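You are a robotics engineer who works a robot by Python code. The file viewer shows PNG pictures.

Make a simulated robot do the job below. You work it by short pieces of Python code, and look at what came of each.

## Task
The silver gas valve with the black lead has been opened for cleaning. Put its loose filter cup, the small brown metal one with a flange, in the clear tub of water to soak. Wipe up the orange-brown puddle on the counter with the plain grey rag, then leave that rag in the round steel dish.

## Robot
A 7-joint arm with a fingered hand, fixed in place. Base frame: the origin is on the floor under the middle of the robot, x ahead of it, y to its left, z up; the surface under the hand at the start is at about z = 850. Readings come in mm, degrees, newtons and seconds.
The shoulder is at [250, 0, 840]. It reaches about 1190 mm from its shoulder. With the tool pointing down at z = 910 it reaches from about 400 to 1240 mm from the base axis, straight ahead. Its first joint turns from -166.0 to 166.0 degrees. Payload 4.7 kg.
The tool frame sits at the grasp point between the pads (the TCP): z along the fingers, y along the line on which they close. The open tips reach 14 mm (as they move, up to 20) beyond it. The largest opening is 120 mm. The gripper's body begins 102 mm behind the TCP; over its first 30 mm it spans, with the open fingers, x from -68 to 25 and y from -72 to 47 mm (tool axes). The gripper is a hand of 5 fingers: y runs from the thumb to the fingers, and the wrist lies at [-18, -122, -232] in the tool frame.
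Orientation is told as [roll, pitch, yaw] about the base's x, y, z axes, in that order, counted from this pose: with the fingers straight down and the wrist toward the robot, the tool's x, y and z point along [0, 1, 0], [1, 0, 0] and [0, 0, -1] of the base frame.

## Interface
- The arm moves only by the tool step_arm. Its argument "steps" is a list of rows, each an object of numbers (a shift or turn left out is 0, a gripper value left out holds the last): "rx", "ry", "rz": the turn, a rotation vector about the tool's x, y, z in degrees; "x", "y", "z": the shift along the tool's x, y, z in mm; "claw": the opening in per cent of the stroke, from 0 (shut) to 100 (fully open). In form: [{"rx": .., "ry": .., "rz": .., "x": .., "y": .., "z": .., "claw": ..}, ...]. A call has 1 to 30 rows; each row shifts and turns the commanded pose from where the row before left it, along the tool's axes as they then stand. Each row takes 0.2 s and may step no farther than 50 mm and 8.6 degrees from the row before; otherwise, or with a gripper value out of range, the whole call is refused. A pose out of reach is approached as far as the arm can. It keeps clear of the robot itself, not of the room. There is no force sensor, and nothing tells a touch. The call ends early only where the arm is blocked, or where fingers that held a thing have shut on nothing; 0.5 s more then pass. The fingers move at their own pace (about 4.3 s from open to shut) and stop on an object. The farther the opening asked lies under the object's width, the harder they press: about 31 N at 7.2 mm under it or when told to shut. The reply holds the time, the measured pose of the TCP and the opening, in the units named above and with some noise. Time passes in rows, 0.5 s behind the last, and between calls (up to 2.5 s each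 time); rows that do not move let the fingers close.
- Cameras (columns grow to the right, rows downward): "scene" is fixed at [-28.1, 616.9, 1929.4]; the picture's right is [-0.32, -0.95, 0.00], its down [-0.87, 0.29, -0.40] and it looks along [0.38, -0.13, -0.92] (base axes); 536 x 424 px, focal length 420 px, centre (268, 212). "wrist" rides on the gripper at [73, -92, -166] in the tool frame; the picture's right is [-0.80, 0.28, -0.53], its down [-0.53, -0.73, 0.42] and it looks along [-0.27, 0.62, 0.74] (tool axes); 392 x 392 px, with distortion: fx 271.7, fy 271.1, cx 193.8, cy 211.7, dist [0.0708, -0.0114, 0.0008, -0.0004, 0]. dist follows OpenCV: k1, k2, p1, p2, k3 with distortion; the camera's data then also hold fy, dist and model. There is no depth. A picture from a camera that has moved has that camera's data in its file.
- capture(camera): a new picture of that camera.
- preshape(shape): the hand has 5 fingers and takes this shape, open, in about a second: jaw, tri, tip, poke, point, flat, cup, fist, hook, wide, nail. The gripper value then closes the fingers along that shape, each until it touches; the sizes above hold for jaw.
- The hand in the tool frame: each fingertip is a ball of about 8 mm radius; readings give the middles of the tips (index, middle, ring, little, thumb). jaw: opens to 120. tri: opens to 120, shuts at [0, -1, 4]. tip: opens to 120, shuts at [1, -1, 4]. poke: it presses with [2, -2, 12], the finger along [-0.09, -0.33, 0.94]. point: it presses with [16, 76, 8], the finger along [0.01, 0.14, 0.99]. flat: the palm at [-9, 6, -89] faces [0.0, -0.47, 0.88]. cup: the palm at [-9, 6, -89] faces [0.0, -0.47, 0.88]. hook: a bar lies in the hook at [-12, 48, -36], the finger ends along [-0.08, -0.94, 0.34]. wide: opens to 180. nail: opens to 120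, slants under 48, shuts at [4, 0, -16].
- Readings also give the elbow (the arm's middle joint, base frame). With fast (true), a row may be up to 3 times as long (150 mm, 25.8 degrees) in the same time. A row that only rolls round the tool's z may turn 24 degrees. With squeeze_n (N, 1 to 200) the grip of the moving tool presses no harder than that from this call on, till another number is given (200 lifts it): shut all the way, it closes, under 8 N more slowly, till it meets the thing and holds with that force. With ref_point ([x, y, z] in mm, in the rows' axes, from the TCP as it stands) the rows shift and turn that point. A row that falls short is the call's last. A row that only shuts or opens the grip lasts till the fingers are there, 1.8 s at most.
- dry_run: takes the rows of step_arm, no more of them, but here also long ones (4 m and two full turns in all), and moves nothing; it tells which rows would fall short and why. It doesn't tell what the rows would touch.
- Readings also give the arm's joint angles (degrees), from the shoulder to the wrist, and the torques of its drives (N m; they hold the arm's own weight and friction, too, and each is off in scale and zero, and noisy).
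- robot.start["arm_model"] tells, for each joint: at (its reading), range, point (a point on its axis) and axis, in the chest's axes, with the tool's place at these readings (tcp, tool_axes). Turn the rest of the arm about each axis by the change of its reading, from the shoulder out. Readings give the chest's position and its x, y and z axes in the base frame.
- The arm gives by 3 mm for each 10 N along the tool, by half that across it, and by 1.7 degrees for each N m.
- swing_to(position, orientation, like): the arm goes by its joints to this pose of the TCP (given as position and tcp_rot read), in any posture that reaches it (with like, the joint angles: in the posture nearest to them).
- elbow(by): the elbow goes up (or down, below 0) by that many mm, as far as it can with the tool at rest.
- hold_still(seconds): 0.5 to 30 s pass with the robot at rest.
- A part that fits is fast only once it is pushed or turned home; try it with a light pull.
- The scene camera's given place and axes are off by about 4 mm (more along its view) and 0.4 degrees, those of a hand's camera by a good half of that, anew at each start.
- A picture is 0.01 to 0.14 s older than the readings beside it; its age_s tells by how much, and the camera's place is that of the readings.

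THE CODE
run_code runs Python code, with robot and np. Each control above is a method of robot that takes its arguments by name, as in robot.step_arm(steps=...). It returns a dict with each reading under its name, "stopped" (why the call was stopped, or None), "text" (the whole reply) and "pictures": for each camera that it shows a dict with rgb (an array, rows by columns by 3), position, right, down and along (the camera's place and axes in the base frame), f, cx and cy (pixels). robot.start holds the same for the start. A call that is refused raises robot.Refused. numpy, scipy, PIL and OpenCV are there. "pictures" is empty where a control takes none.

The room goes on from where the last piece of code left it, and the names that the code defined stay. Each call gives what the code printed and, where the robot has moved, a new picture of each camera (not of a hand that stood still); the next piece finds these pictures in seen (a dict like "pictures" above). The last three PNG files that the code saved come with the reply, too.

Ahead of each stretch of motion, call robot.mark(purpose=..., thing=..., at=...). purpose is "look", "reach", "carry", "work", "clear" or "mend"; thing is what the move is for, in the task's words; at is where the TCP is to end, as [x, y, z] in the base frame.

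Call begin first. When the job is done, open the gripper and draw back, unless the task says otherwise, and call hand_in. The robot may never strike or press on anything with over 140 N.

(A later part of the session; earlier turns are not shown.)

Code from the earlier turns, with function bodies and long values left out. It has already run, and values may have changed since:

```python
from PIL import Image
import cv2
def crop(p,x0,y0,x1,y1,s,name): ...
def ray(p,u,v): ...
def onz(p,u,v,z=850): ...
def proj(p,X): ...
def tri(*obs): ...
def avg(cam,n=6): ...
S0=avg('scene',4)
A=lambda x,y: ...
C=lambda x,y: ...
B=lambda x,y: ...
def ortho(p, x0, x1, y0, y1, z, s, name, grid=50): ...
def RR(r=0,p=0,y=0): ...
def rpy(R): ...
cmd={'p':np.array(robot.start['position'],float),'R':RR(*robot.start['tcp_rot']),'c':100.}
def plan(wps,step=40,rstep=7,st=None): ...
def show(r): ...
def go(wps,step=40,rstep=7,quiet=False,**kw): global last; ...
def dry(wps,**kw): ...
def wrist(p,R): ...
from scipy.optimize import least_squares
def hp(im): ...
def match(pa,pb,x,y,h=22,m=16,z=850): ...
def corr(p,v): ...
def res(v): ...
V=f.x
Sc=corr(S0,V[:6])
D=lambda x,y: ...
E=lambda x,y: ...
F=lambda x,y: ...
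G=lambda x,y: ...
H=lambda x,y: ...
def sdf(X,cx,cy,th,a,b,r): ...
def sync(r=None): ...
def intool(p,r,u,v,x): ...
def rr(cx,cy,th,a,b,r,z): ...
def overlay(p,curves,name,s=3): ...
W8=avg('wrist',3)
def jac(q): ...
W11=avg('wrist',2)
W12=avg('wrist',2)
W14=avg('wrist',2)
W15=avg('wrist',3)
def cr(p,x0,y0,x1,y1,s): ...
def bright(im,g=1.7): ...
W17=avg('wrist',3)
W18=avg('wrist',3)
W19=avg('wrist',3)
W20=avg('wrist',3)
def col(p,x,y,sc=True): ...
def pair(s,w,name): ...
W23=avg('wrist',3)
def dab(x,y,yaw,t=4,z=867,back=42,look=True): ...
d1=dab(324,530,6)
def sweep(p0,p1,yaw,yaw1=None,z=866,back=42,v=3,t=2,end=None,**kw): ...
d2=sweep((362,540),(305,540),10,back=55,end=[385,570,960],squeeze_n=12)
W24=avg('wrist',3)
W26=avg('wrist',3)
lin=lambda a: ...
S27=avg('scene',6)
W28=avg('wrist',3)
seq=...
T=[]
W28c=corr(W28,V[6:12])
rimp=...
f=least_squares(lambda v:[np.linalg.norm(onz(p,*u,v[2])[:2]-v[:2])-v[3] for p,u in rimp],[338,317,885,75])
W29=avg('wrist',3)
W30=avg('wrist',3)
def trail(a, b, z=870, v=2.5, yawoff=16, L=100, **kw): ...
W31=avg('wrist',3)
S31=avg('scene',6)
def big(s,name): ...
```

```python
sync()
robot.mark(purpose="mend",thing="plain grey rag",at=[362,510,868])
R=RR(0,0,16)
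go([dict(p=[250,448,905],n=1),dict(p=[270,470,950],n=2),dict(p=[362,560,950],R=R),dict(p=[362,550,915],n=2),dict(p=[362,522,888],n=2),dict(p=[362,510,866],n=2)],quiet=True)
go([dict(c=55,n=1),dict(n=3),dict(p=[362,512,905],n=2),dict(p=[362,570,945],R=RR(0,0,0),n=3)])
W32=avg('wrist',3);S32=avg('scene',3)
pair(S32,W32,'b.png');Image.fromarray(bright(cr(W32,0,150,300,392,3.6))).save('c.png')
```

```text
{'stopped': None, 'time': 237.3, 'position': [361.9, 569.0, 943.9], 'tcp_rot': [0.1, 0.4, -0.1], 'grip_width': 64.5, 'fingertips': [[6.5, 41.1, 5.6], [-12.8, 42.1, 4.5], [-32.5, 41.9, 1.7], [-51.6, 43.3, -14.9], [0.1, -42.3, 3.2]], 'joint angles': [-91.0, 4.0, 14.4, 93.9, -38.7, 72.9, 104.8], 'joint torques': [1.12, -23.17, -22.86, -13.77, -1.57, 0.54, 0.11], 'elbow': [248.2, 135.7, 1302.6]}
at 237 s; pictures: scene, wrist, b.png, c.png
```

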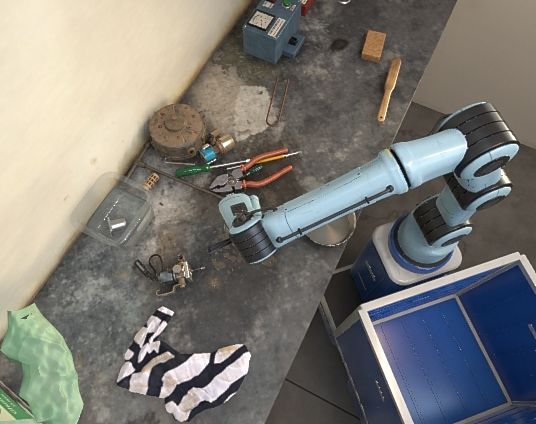

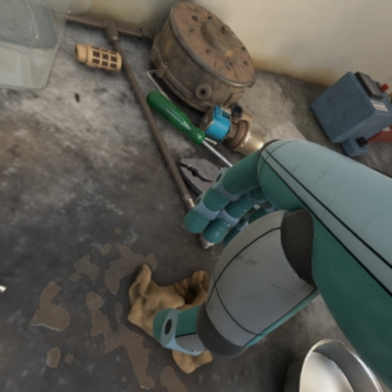

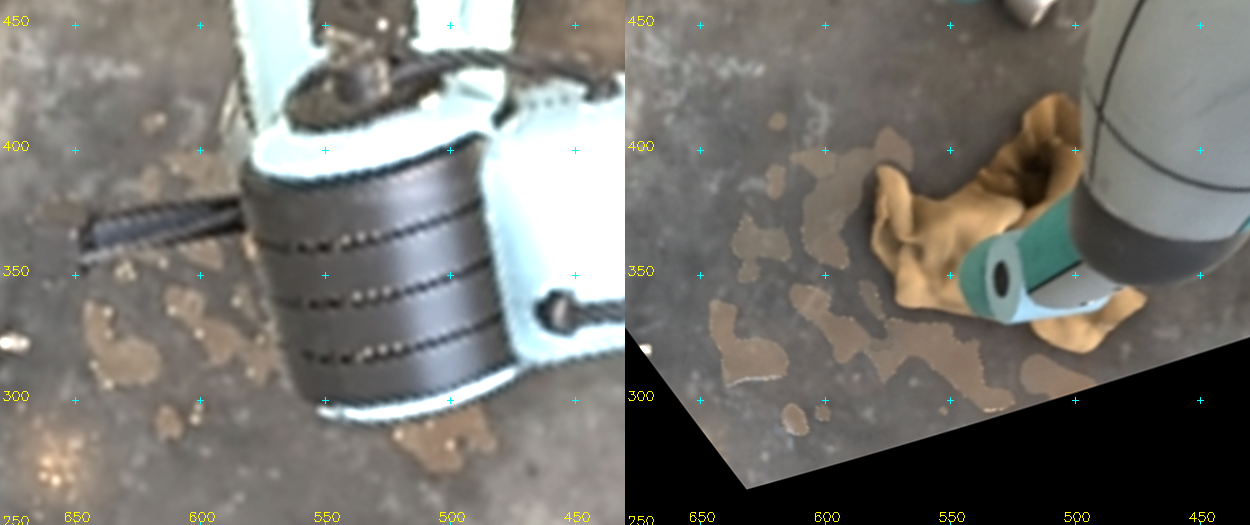

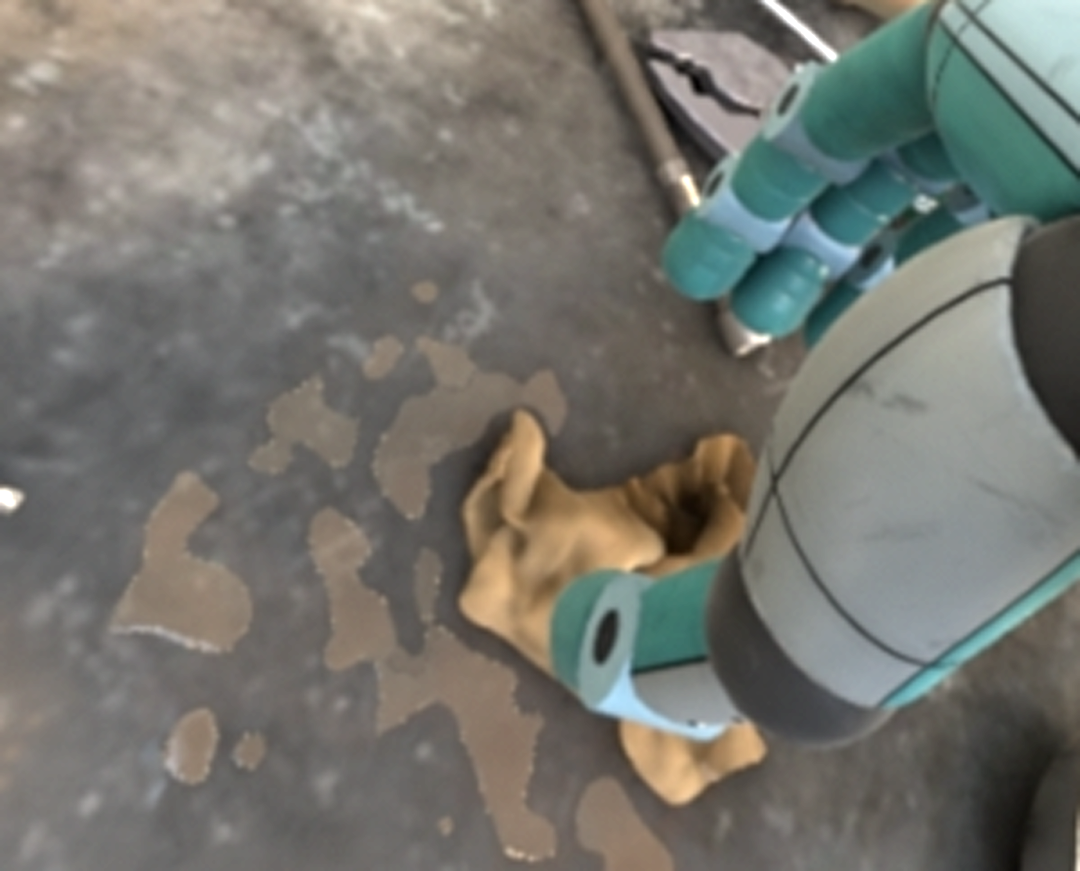

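```python
robot.hold_still(seconds=20)
W33=avg('wrist',3);S33=avg('scene',3)
pair(S33,W33,'b.png');Image.fromarray(bright(cr(W33,0,150,300,392,3.6))).save('c.png')
```

```text
at 257 s; pictures: scene, wrist, b.png, c.png
```

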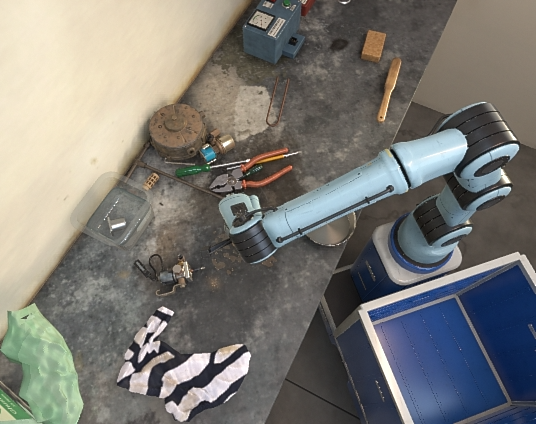

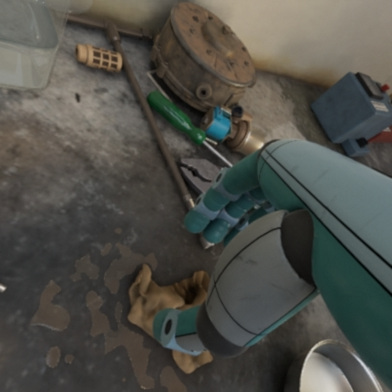

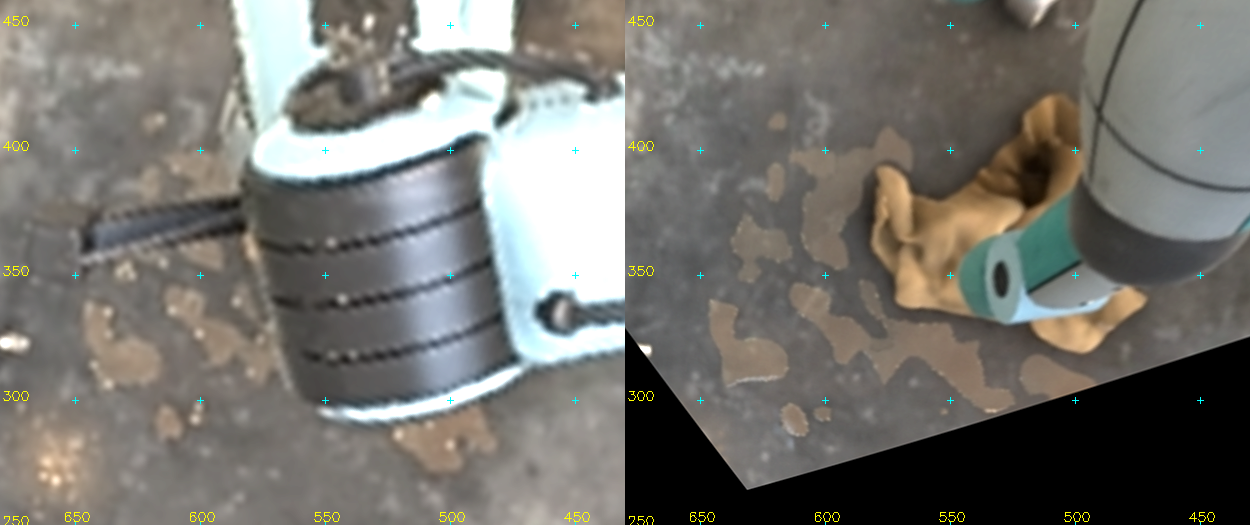

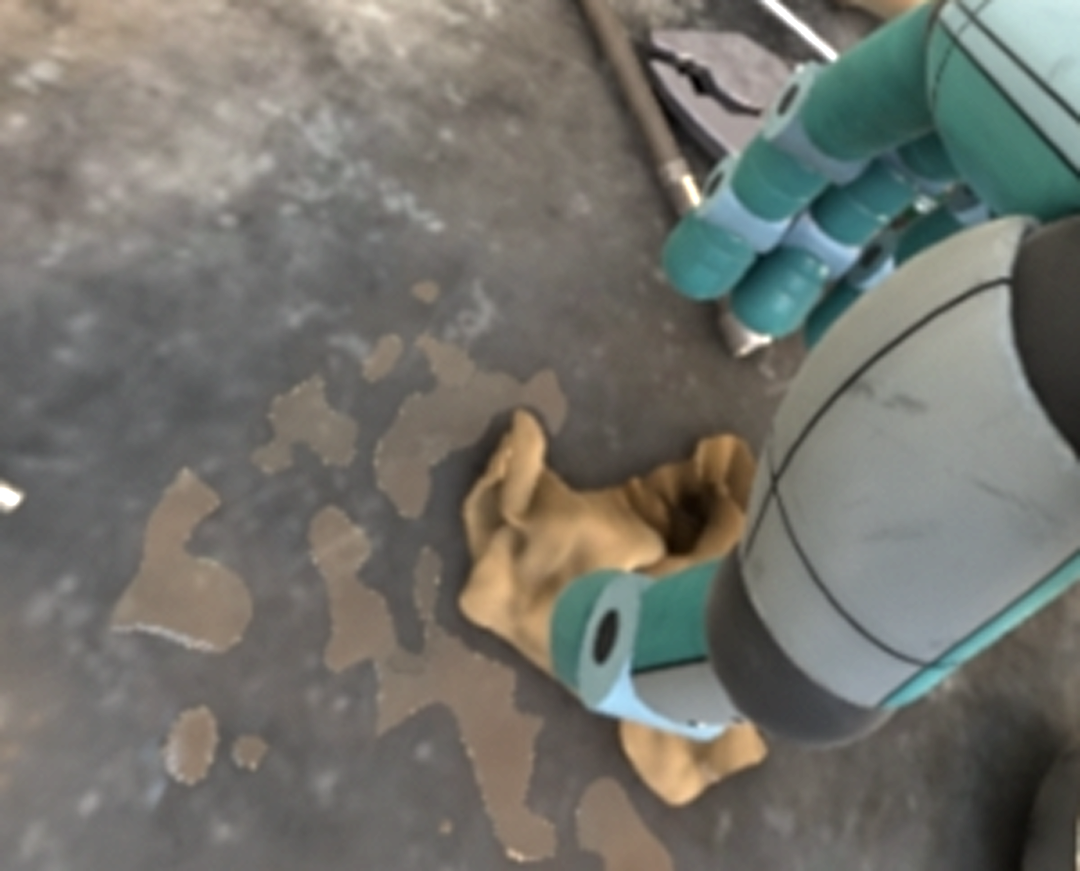

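```python
def lr(p,box=(250,440,440,680),s=2.5,sc=False):
    o=lin(ortho(corr(p,V[:6] if sc else V[6:12]),*box,849,s,None,0).astype(float))+1e-4
    o=cv2.GaussianBlur(o,(0,0),2);return np.log(o[...,0]/o[...,2]),o
def cm(m,lo,hi): return cv2.applyColorMap(((m-lo)/(hi-lo)*255).clip(0,255).astype(np.uint8),cv2.COLORMAP_TURBO)[...,::-1].copy()
ref=lr(W8)[0];refs=lr(S0,sc=True)[0]
Image.fromarray(np.vstack([np.hstack([cm(lr(p)[0]-ref,-.2,.6) for p in (W31,W33)]),np.hstack([cm(lr(p,sc=True)[0]-refs,-.2,.6) for p in (S27,S31)])])).save('a.png')
Image.fromarray(np.vstack([bright(cr(W11,125,165,225,225,10),1.5),bright(cr(W12,0,290,100,350,10),1.5)])).save('b.png')
```

```text
at 257 s; pictures: a.png, b.png
```

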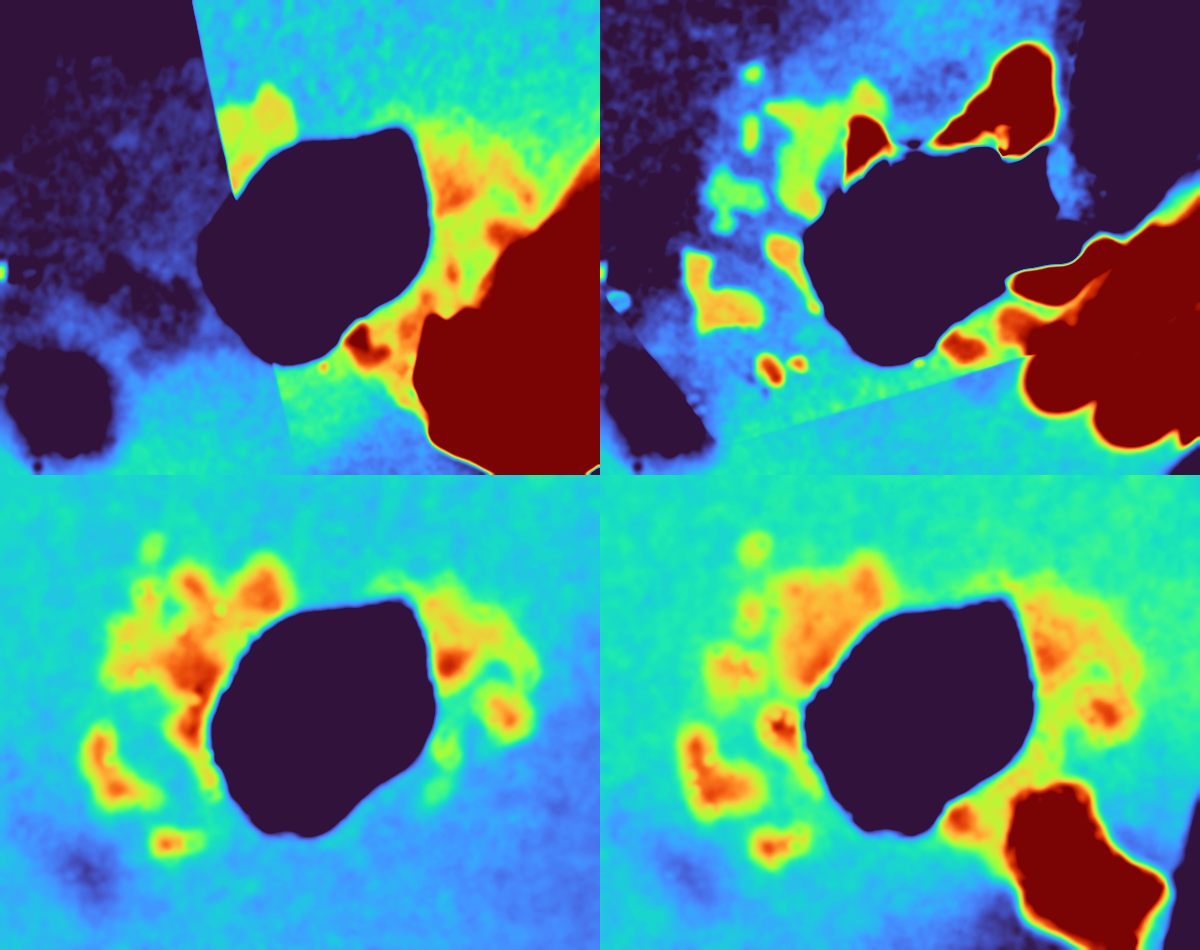

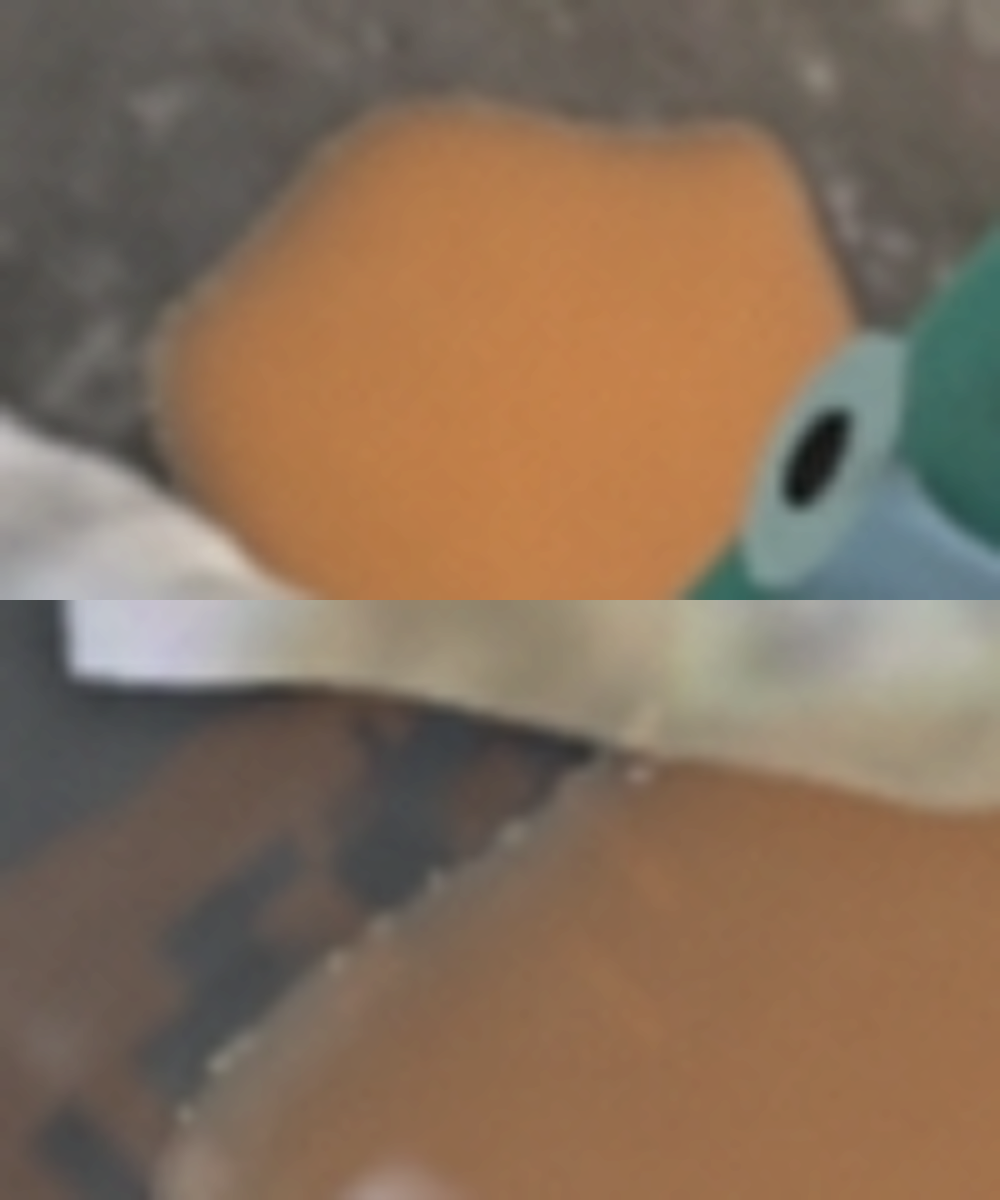

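```python
sync()
robot.mark(purpose="reach",thing="plain grey rag",at=[360,558,862])
r=robot.preshape(shape='tri');cmd['c']=100
go([dict(p=[360,558,890],R=RR(0,0,0),c=48,n=10),dict(p=[360,558,870],n=2),dict(p=[360,558,863],n=1)])
go([dict(c=0,n=1),dict(n=2)],squeeze_n=15)
Wa=avg('wrist',2)
robot.mark(purpose="carry",thing="plain grey rag",at=[345,600,985])
go([dict(p=[360,555,895],n=2),dict(p=[360,540,940],n=2),dict(p=[360,530,985],n=2),dict(p=[300,600,990],n=3)])
W34=avg('wrist',3);S34=avg('scene',3)
pair(S34,W34,'b.png');Image.fromarray(bright(np.hstack([cr(p,60,170,300,392,2.8) for p in (Wa,W34)]))).save('c.png')
```

```text
{'stopped': None, 'time': 261.2, 'position': [360.4, 557.4, 865.0], 'tcp_rot': [0.0, -0.3, -0.1], 'grip_width': 57.8, 'fingertips': [[9.8, 36.3, 5.0], [-11.6, 37.1, 5.5], [-29.7, -8.7, -64.7], [-42.9, -10.5, -72.6], [-0.6, -38.2, 2.9]], 'joint angles': [-91.5, 3.8, 19.4, 98.9, -41.6, 65.8, 112.0], 'joint torques': [1.61, -21.79, -20.65, -11.96, -1.21, 0.29, 0.25], 'elbow': [242.7, 151.2, 1287.5]}
{'stopped': None, 'time': 265.5, 'position': [358.1, 557.5, 865.2], 'tcp_rot': [0.3, 0.0, -0.1], 'grip_width': 0.0, 'fingertips': [[9.9, -0.2, 4.1], [-11.4, 2.0, 5.4], [-30.1, -7.0, -76.8], [-44.3, -8.2, -82.9], [-0.4, -11.6, 5.0]], 'joint angles': [-91.4, 3.7, 19.4, 98.9, -41.4, 65.7, 111.9], 'joint torques': [2.41, -20.05, -19.24, -9.01, -1.2, 1.09, 0.02], 'elbow': [244.8, 153.3, 1293.6]}
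{'stopped': None, 'time': 267.9, 'position': [301.2, 601.6, 989.3], 'tcp_rot': [-0.1, -0.2, -0.2], 'grip_width': 0.0, 'fingertips': [[9.9, -0.2, 4.1], [-11.4, 2.0, 5.4], [-29.7, -4.6, -77.4], [-43.3, -6.8, -83.1], [-0.4, -11.6, 5.0]], 'joint angles': [-97.2, 8.5, 11.9, 84.9, -37.4, 82.3, 105.1], 'joint torques': [1.82, -26.66, -23.34, -13.17, -1.62, 0.39, 0.18], 'elbow': [229.8, 160.9, 1294.2]}
at 268 s; pictures: scene, wrist, b.png, c.png
```

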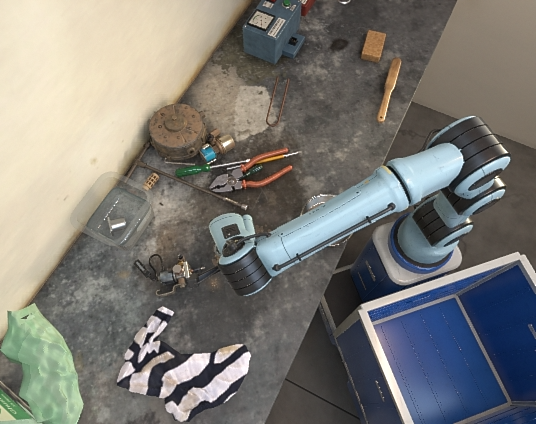

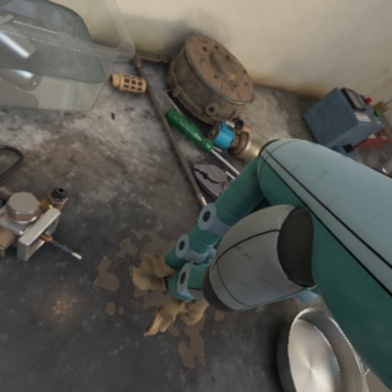

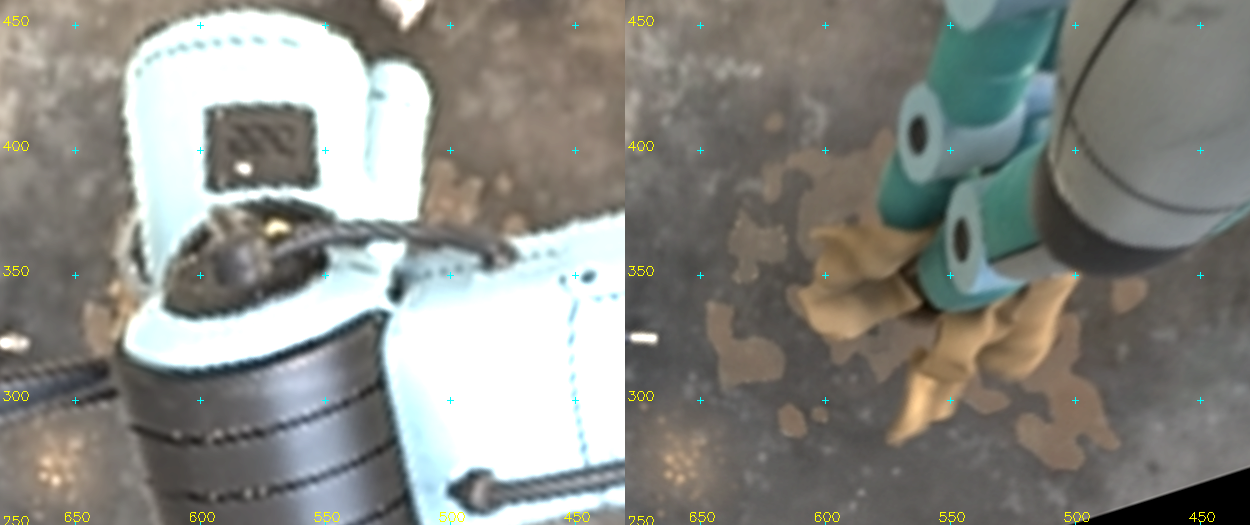

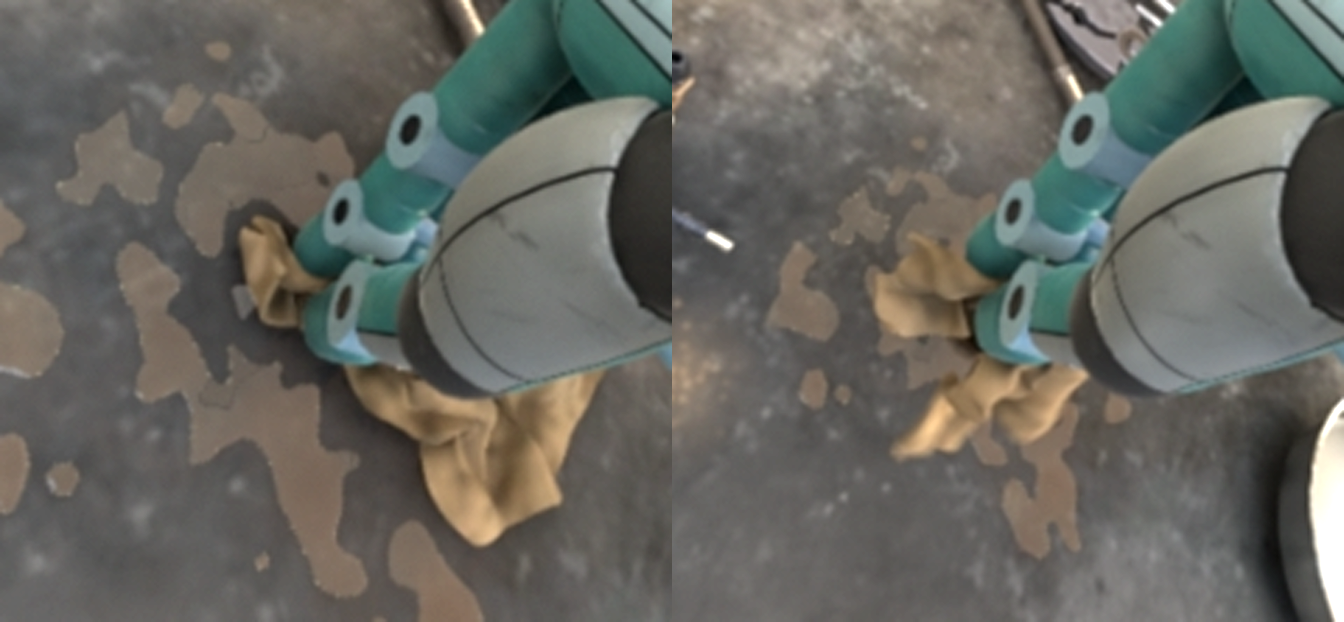

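```python
W34c=corr(W34,V[6:12])
for z in (960,940,920,900): print(z,(onz(W34c,140,333,z)-last['position']).round(),(onz(W34c,186,327,z)-last['position']).round())
def long(wps,**kw):
    rows,st=plan(wps)
    for i in range(0,len(rows),30):
        r=robot.step_arm(steps=rows[i:i+30],**kw)
        if r['stopped']: print(r['text']);break
    cmd.update(st);globals()['last']=r;show(r)
sync()
robot.mark(purpose="work",thing="orange-brown puddle",at=[358,440,886])
go([dict(p=[368,655,985]),dict(p=[368,655,940],n=2),dict(p=[366,625,908],n=3),dict(p=[364,595,888],n=6)],quiet=True)
Wa=avg('wrist',2)
long([dict(p=[360,530,886],step=2.5)])
W35=avg('wrist',3);S35=avg('scene',3)
pair(S35,W35,'b.png');Image.fromarray(bright(np.hstack([cr(p,20,150,260,392,2.8) for p in (Wa,W35)]))).save('c.png')
```

```text
960 [-46.   8. -29.] [-28. -25. -29.]
940 [-41.   1. -49.] [-22. -35. -49.]
920 [-36.  -5. -69.] [-15. -45. -69.]
900 [-32. -12. -89.] [ -8. -55. -89.]
{'stopped': None, 'time': 276.9, 'position': [360.5, 528.6, 885.9], 'tcp_rot': [0.0, -0.2, -0.2], 'grip_width': 0.0, 'fingertips': [[9.9, -0.2, 4.1], [-11.4, 2.0, 5.4], [-29.7, -4.6, -77.4], [-43.3, -6.8, -83.1], [-0.4, -11.6, 5.0]], 'joint angles': [-91.5, -1.1, 20.6, 100.9, -41.1, 67.2, 110.6], 'joint torques': [1.76, -21.76, -22.13, -12.48, -1.53, 0.51, 0.16], 'elbow': [246.7, 116.9, 1297.3]}
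at 277 s; pictures: scene, wrist, b.png, c.png
```

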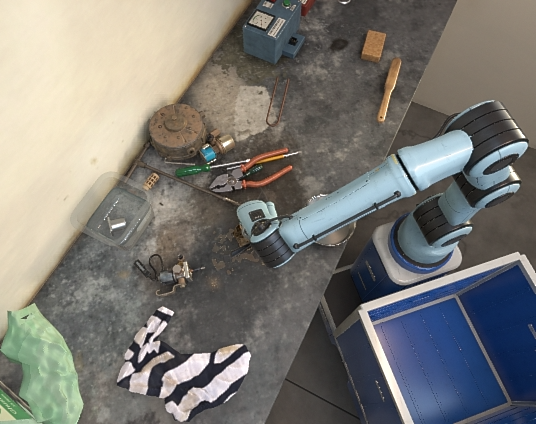

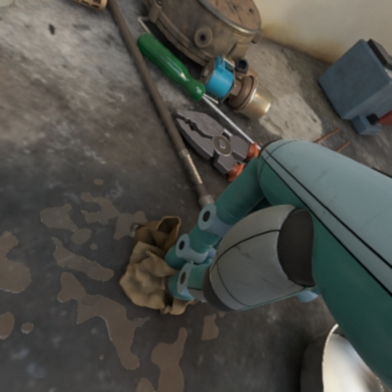

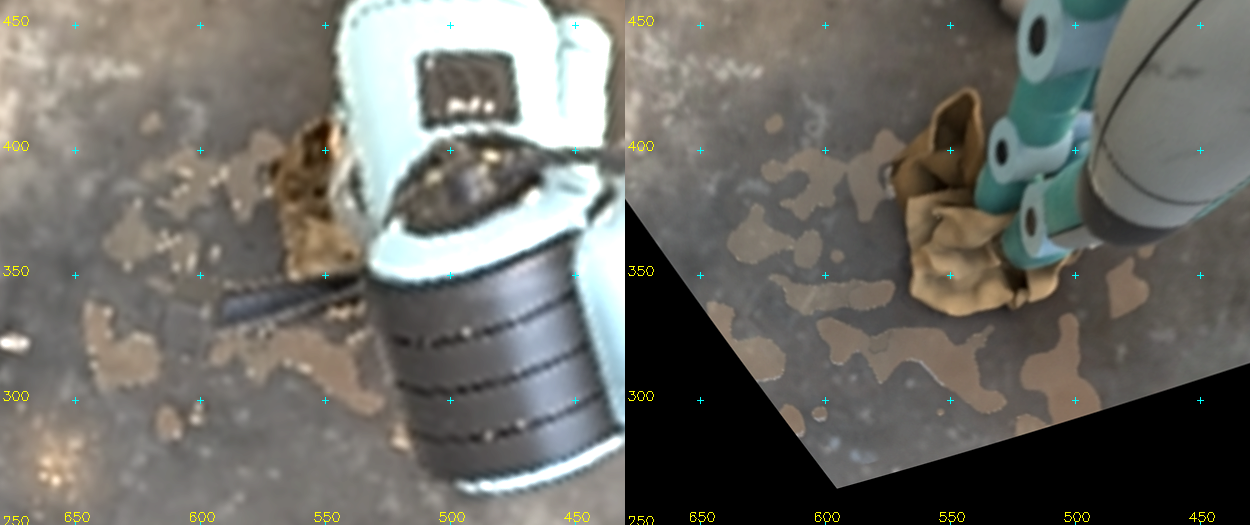

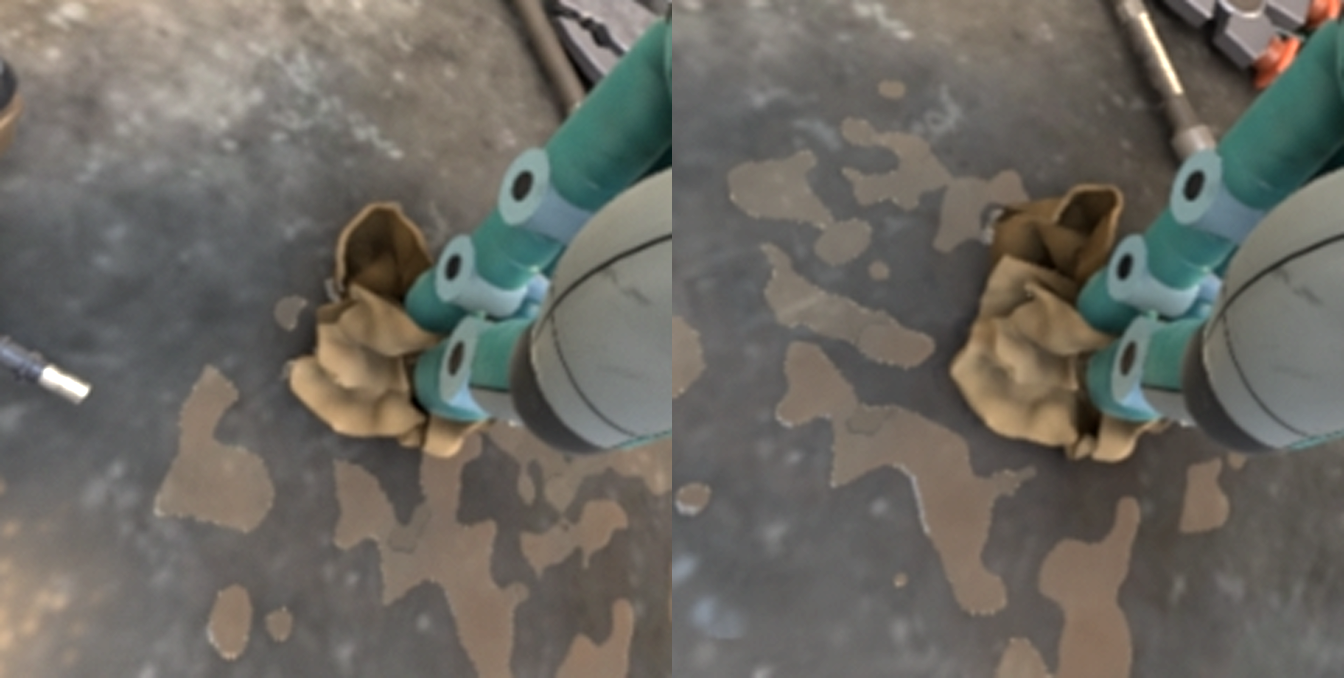

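```python
robot.mark(purpose="work",thing="orange-brown puddle",at=[305,622,876])
long([dict(p=[362,505,878],step=2.5),dict(p=[358,465,878],step=2.5),dict(p=[325,470,877],step=3),dict(p=[285,490,876],step=3),dict(p=[290,530,876],step=2.5),dict(p=[305,580,876],step=2.5),dict(p=[305,618,876],R=RR(0,0,-20),step=2.5)])
W36=avg('wrist',3);S36=avg('scene',3)
pair(S36,W36,'b.png');Image.fromarray(bright(cr(W36,20,130,340,392,3.4))).save('c.png')
```

```text
{'stopped': None, 'time': 300.0, 'position': [304.3, 616.8, 876.8], 'tcp_rot': [0.0, -0.2, -19.6], 'grip_width': 0.0, 'fingertips': [[9.9, -0.2, 4.1], [-11.4, 2.0, 5.4], [-29.7, -4.6, -77.4], [-43.3, -6.8, -83.1], [-0.4, -11.6, 5.0]], 'joint angles': [-96.1, 15.6, 17.9, 81.9, -33.2, 84.0, 125.0], 'joint torques': [1.48, -29.83, -25.49, -12.71, -1.36, 0.96, 0.22], 'elbow': [226.8, 234.5, 1255.1]}
at 300 s; pictures: scene, wrist, b.png, c.png
```

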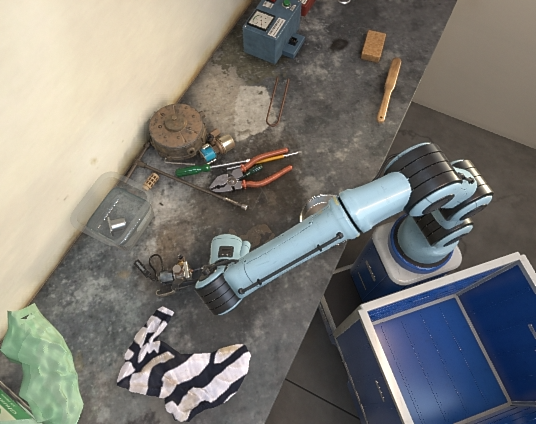

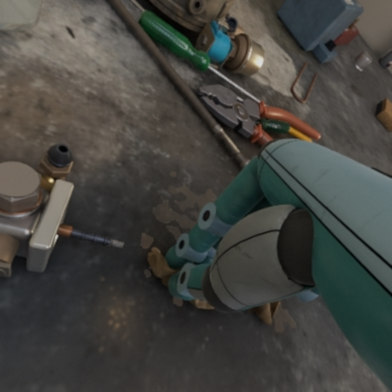

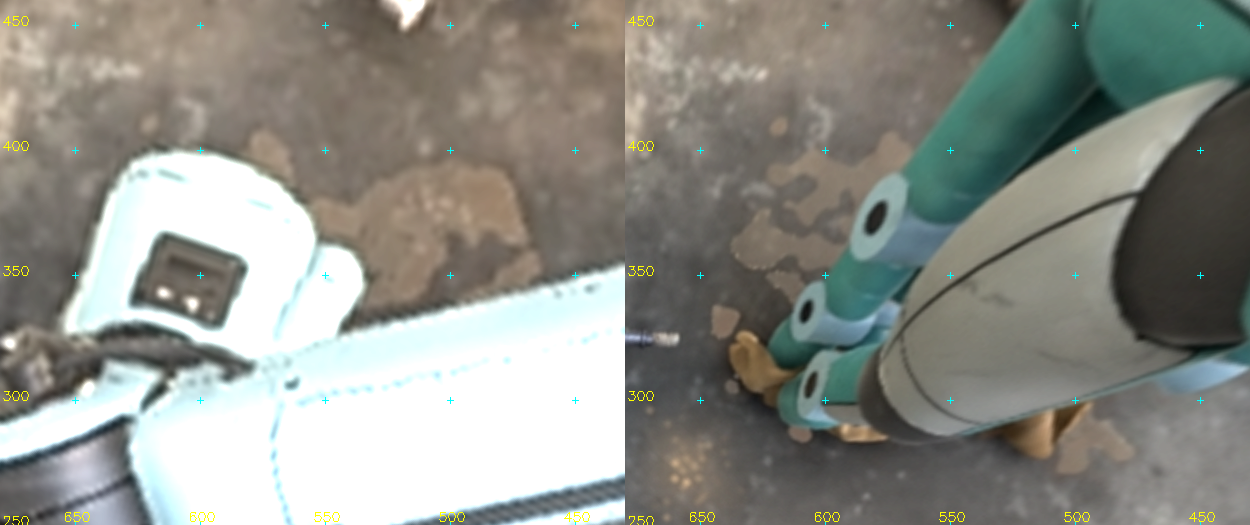

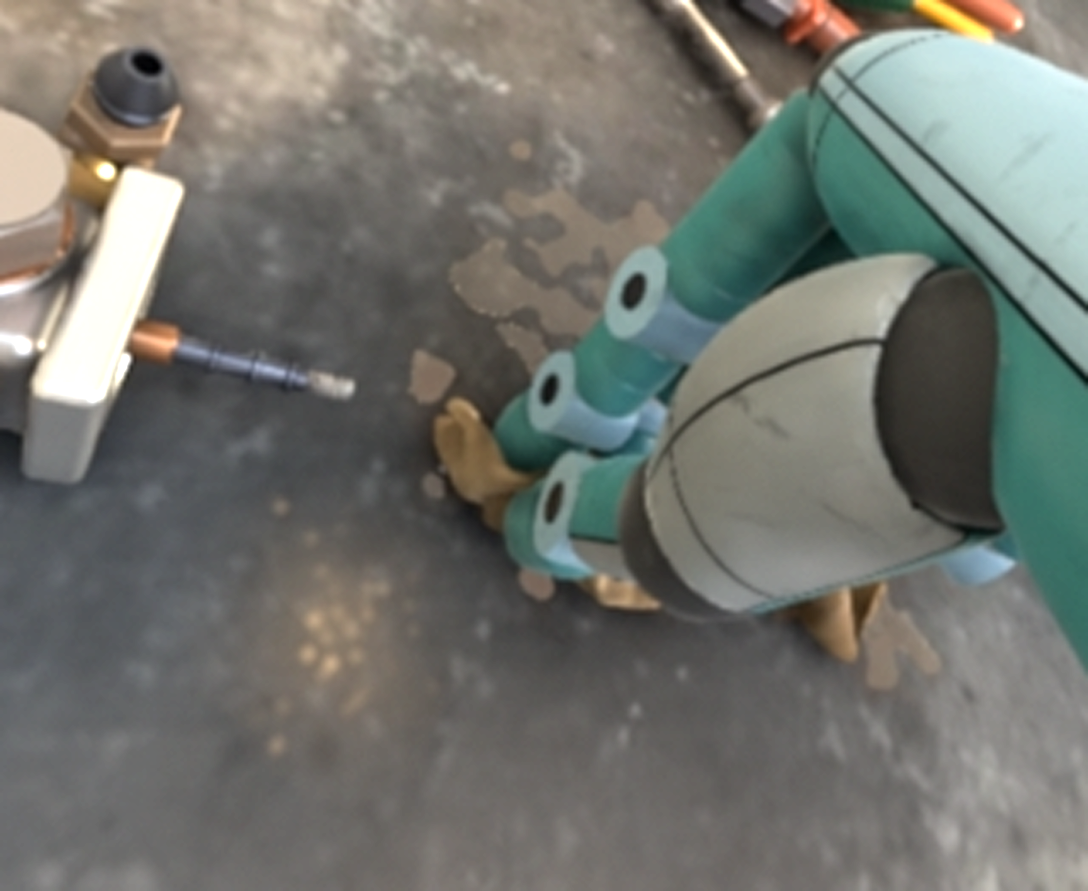

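```python
box=(270,430,460,660)
def tint(p,sc=False):
    m,o=lr(p,box,2,sc)
    # reference: untouched counter left of the film
    q=lr(p,(345,410,642,658),2,sc)[0]
    q=q[np.abs(q)>1e-6]
    return m-(np.median(q) if len(q) else 0)
T=[]
for n,p in [('41',W14),('105',W20),('154',d2[1][1]),('197',W26),('257',W33),('268',W34),('271',Wa),('277',W35),('300',W36)]:
    im=cm(tint(p),-.1,.8);cv2.putText(im,n,(5,20),0,.7,(255,255,255),2);T.append(im)
Image.fromarray(np.vstack([np.hstack(T[i:i+3]) for i in range(0,9,3)])).save('a.png')
Image.fromarray(bright(cr(W36,130,160,230,270,10),2)).save('b.png')
```

```text
at 300 s; pictures: a.png, b.png
```

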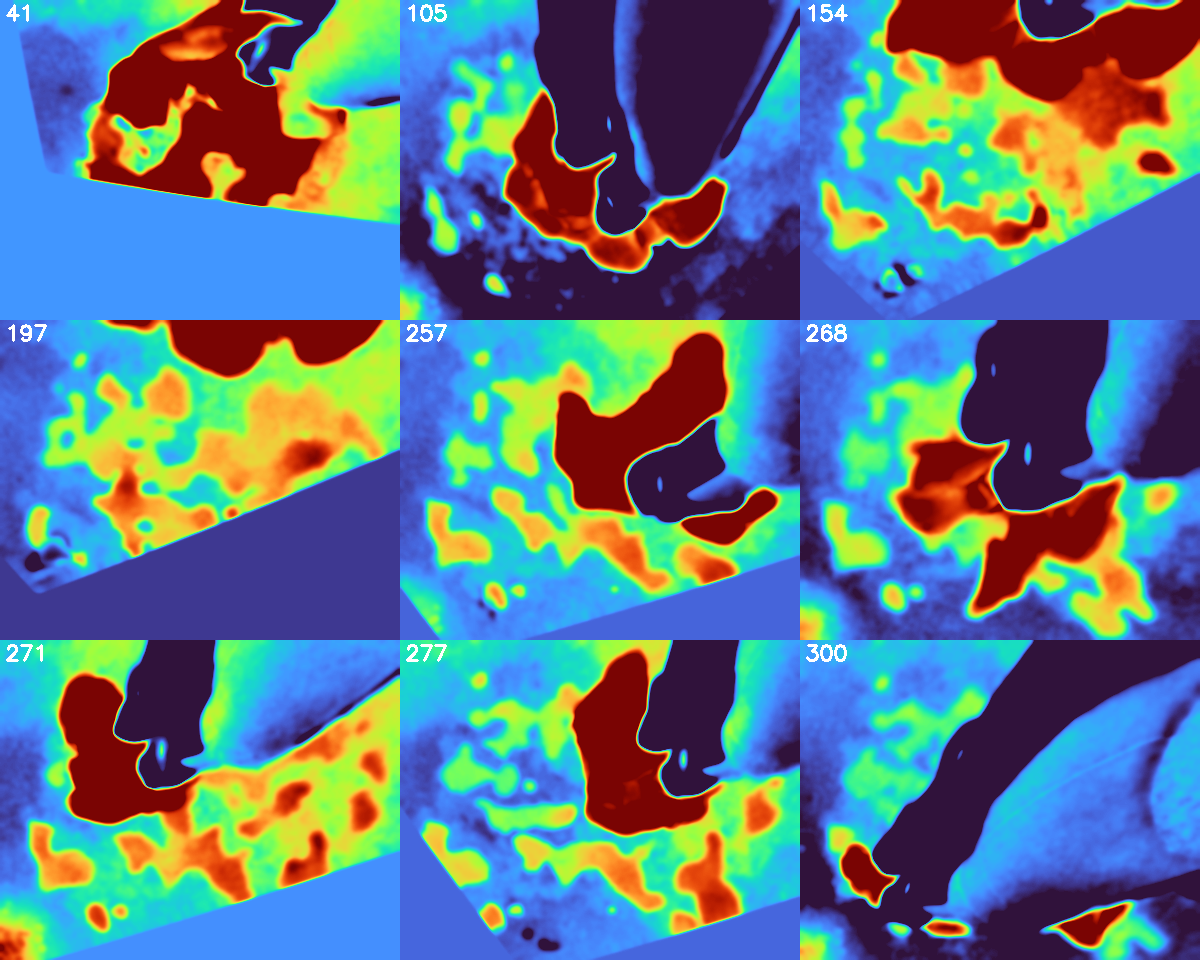

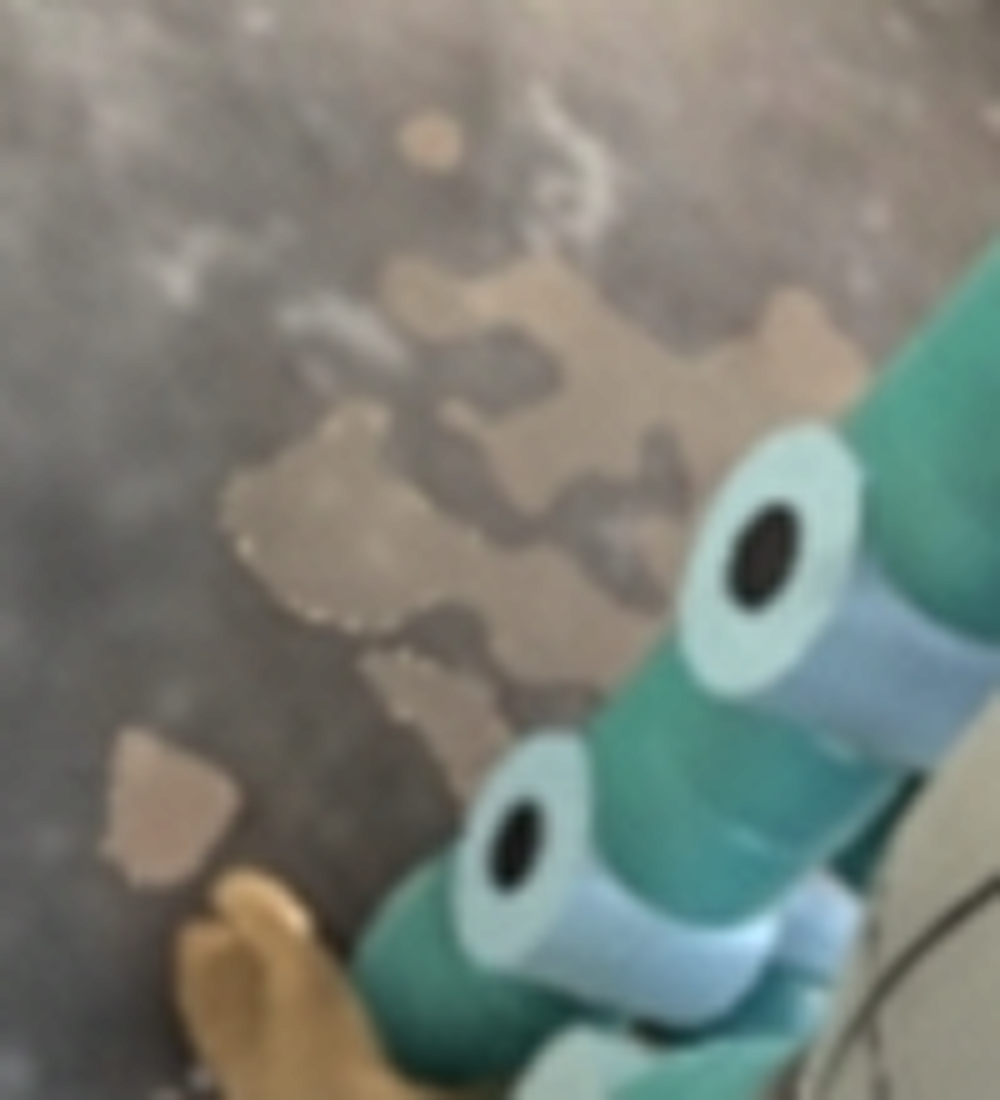

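```python
robot.mark(purpose="work",thing="orange-brown puddle",at=[272,490,875])
long([dict(p=[338,632,875],R=RR(0,0,-5),step=2.5),dict(p=[385,648,875],R=RR(0,0,0),step=2.5),dict(p=[420,655,875],step=2.5),dict(p=[425,625,875],step=3),dict(p=[400,575,875],step=3),dict(p=[388,520,875],step=3),dict(p=[380,468,875],step=3),dict(p=[345,458,875],step=3),dict(p=[290,470,875],step=3),dict(p=[272,490,875],step=3),dict(n=10)])
robot.mark(purpose="carry",thing="plain grey rag",at=[340,335,995])
go([dict(p=[280,490,910],n=2),dict(p=[305,488,960],n=2),dict(p=[320,465,1000],n=2),dict(p=[340,335,1000],R=RR(0,0,-5),n=5)])
W37=avg('wrist',3);S37=avg('scene',6)
big(S37,'b.png');Image.fromarray(bright(cr(W37,0,150,300,392,3.4),1.3)).save('c.png')
Image.fromarray(np.hstack([cm(tint(p,True),-.1,.8) for p in (S27,S31,S37)])).save('a.png')
```

```text
{'stopped': None, 'time': 335.6, 'position': [272.2, 488.3, 873.7], 'tcp_rot': [-0.1, -0.1, 0.2], 'grip_width': 0.0, 'fingertips': [[9.9, -0.2, 4.1], [-11.4, 2.0, 5.4], [-29.7, -4.6, -77.4], [-43.3, -6.8, -83.1], [-0.4, -11.6, 5.0]], 'joint angles': [-101.9, -4.2, 20.9, 106.0, -38.6, 70.9, 119.2], 'joint torques': [1.21, -19.22, -21.43, -12.6, -1.49, 0.67, 0.18], 'elbow': [230.3, 91.4, 1304.3]}
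{'stopped': None, 'time': 338.4, 'position': [343.4, 333.6, 1000.0], 'tcp_rot': [0.1, 0.1, -4.8], 'grip_width': 0.0, 'fingertips': [[9.9, -0.2, 4.1], [-11.4, 2.0, 5.4], [-29.7, -4.6, -77.4], [-43.3, -6.8, -83.1], [-0.4, -11.6, 5.0]], 'joint angles': [-95.3, -24.5, 14.7, 115.6, -36.6, 83.3, 107.6], 'joint torques': [1.22, -6.58, -15.85, -13.09, -1.57, 0.46, 0.17], 'elbow': [260.2, -98.5, 1311.6]}
at 339 s; pictures: scene, wrist, b.png, c.png, a.png
```

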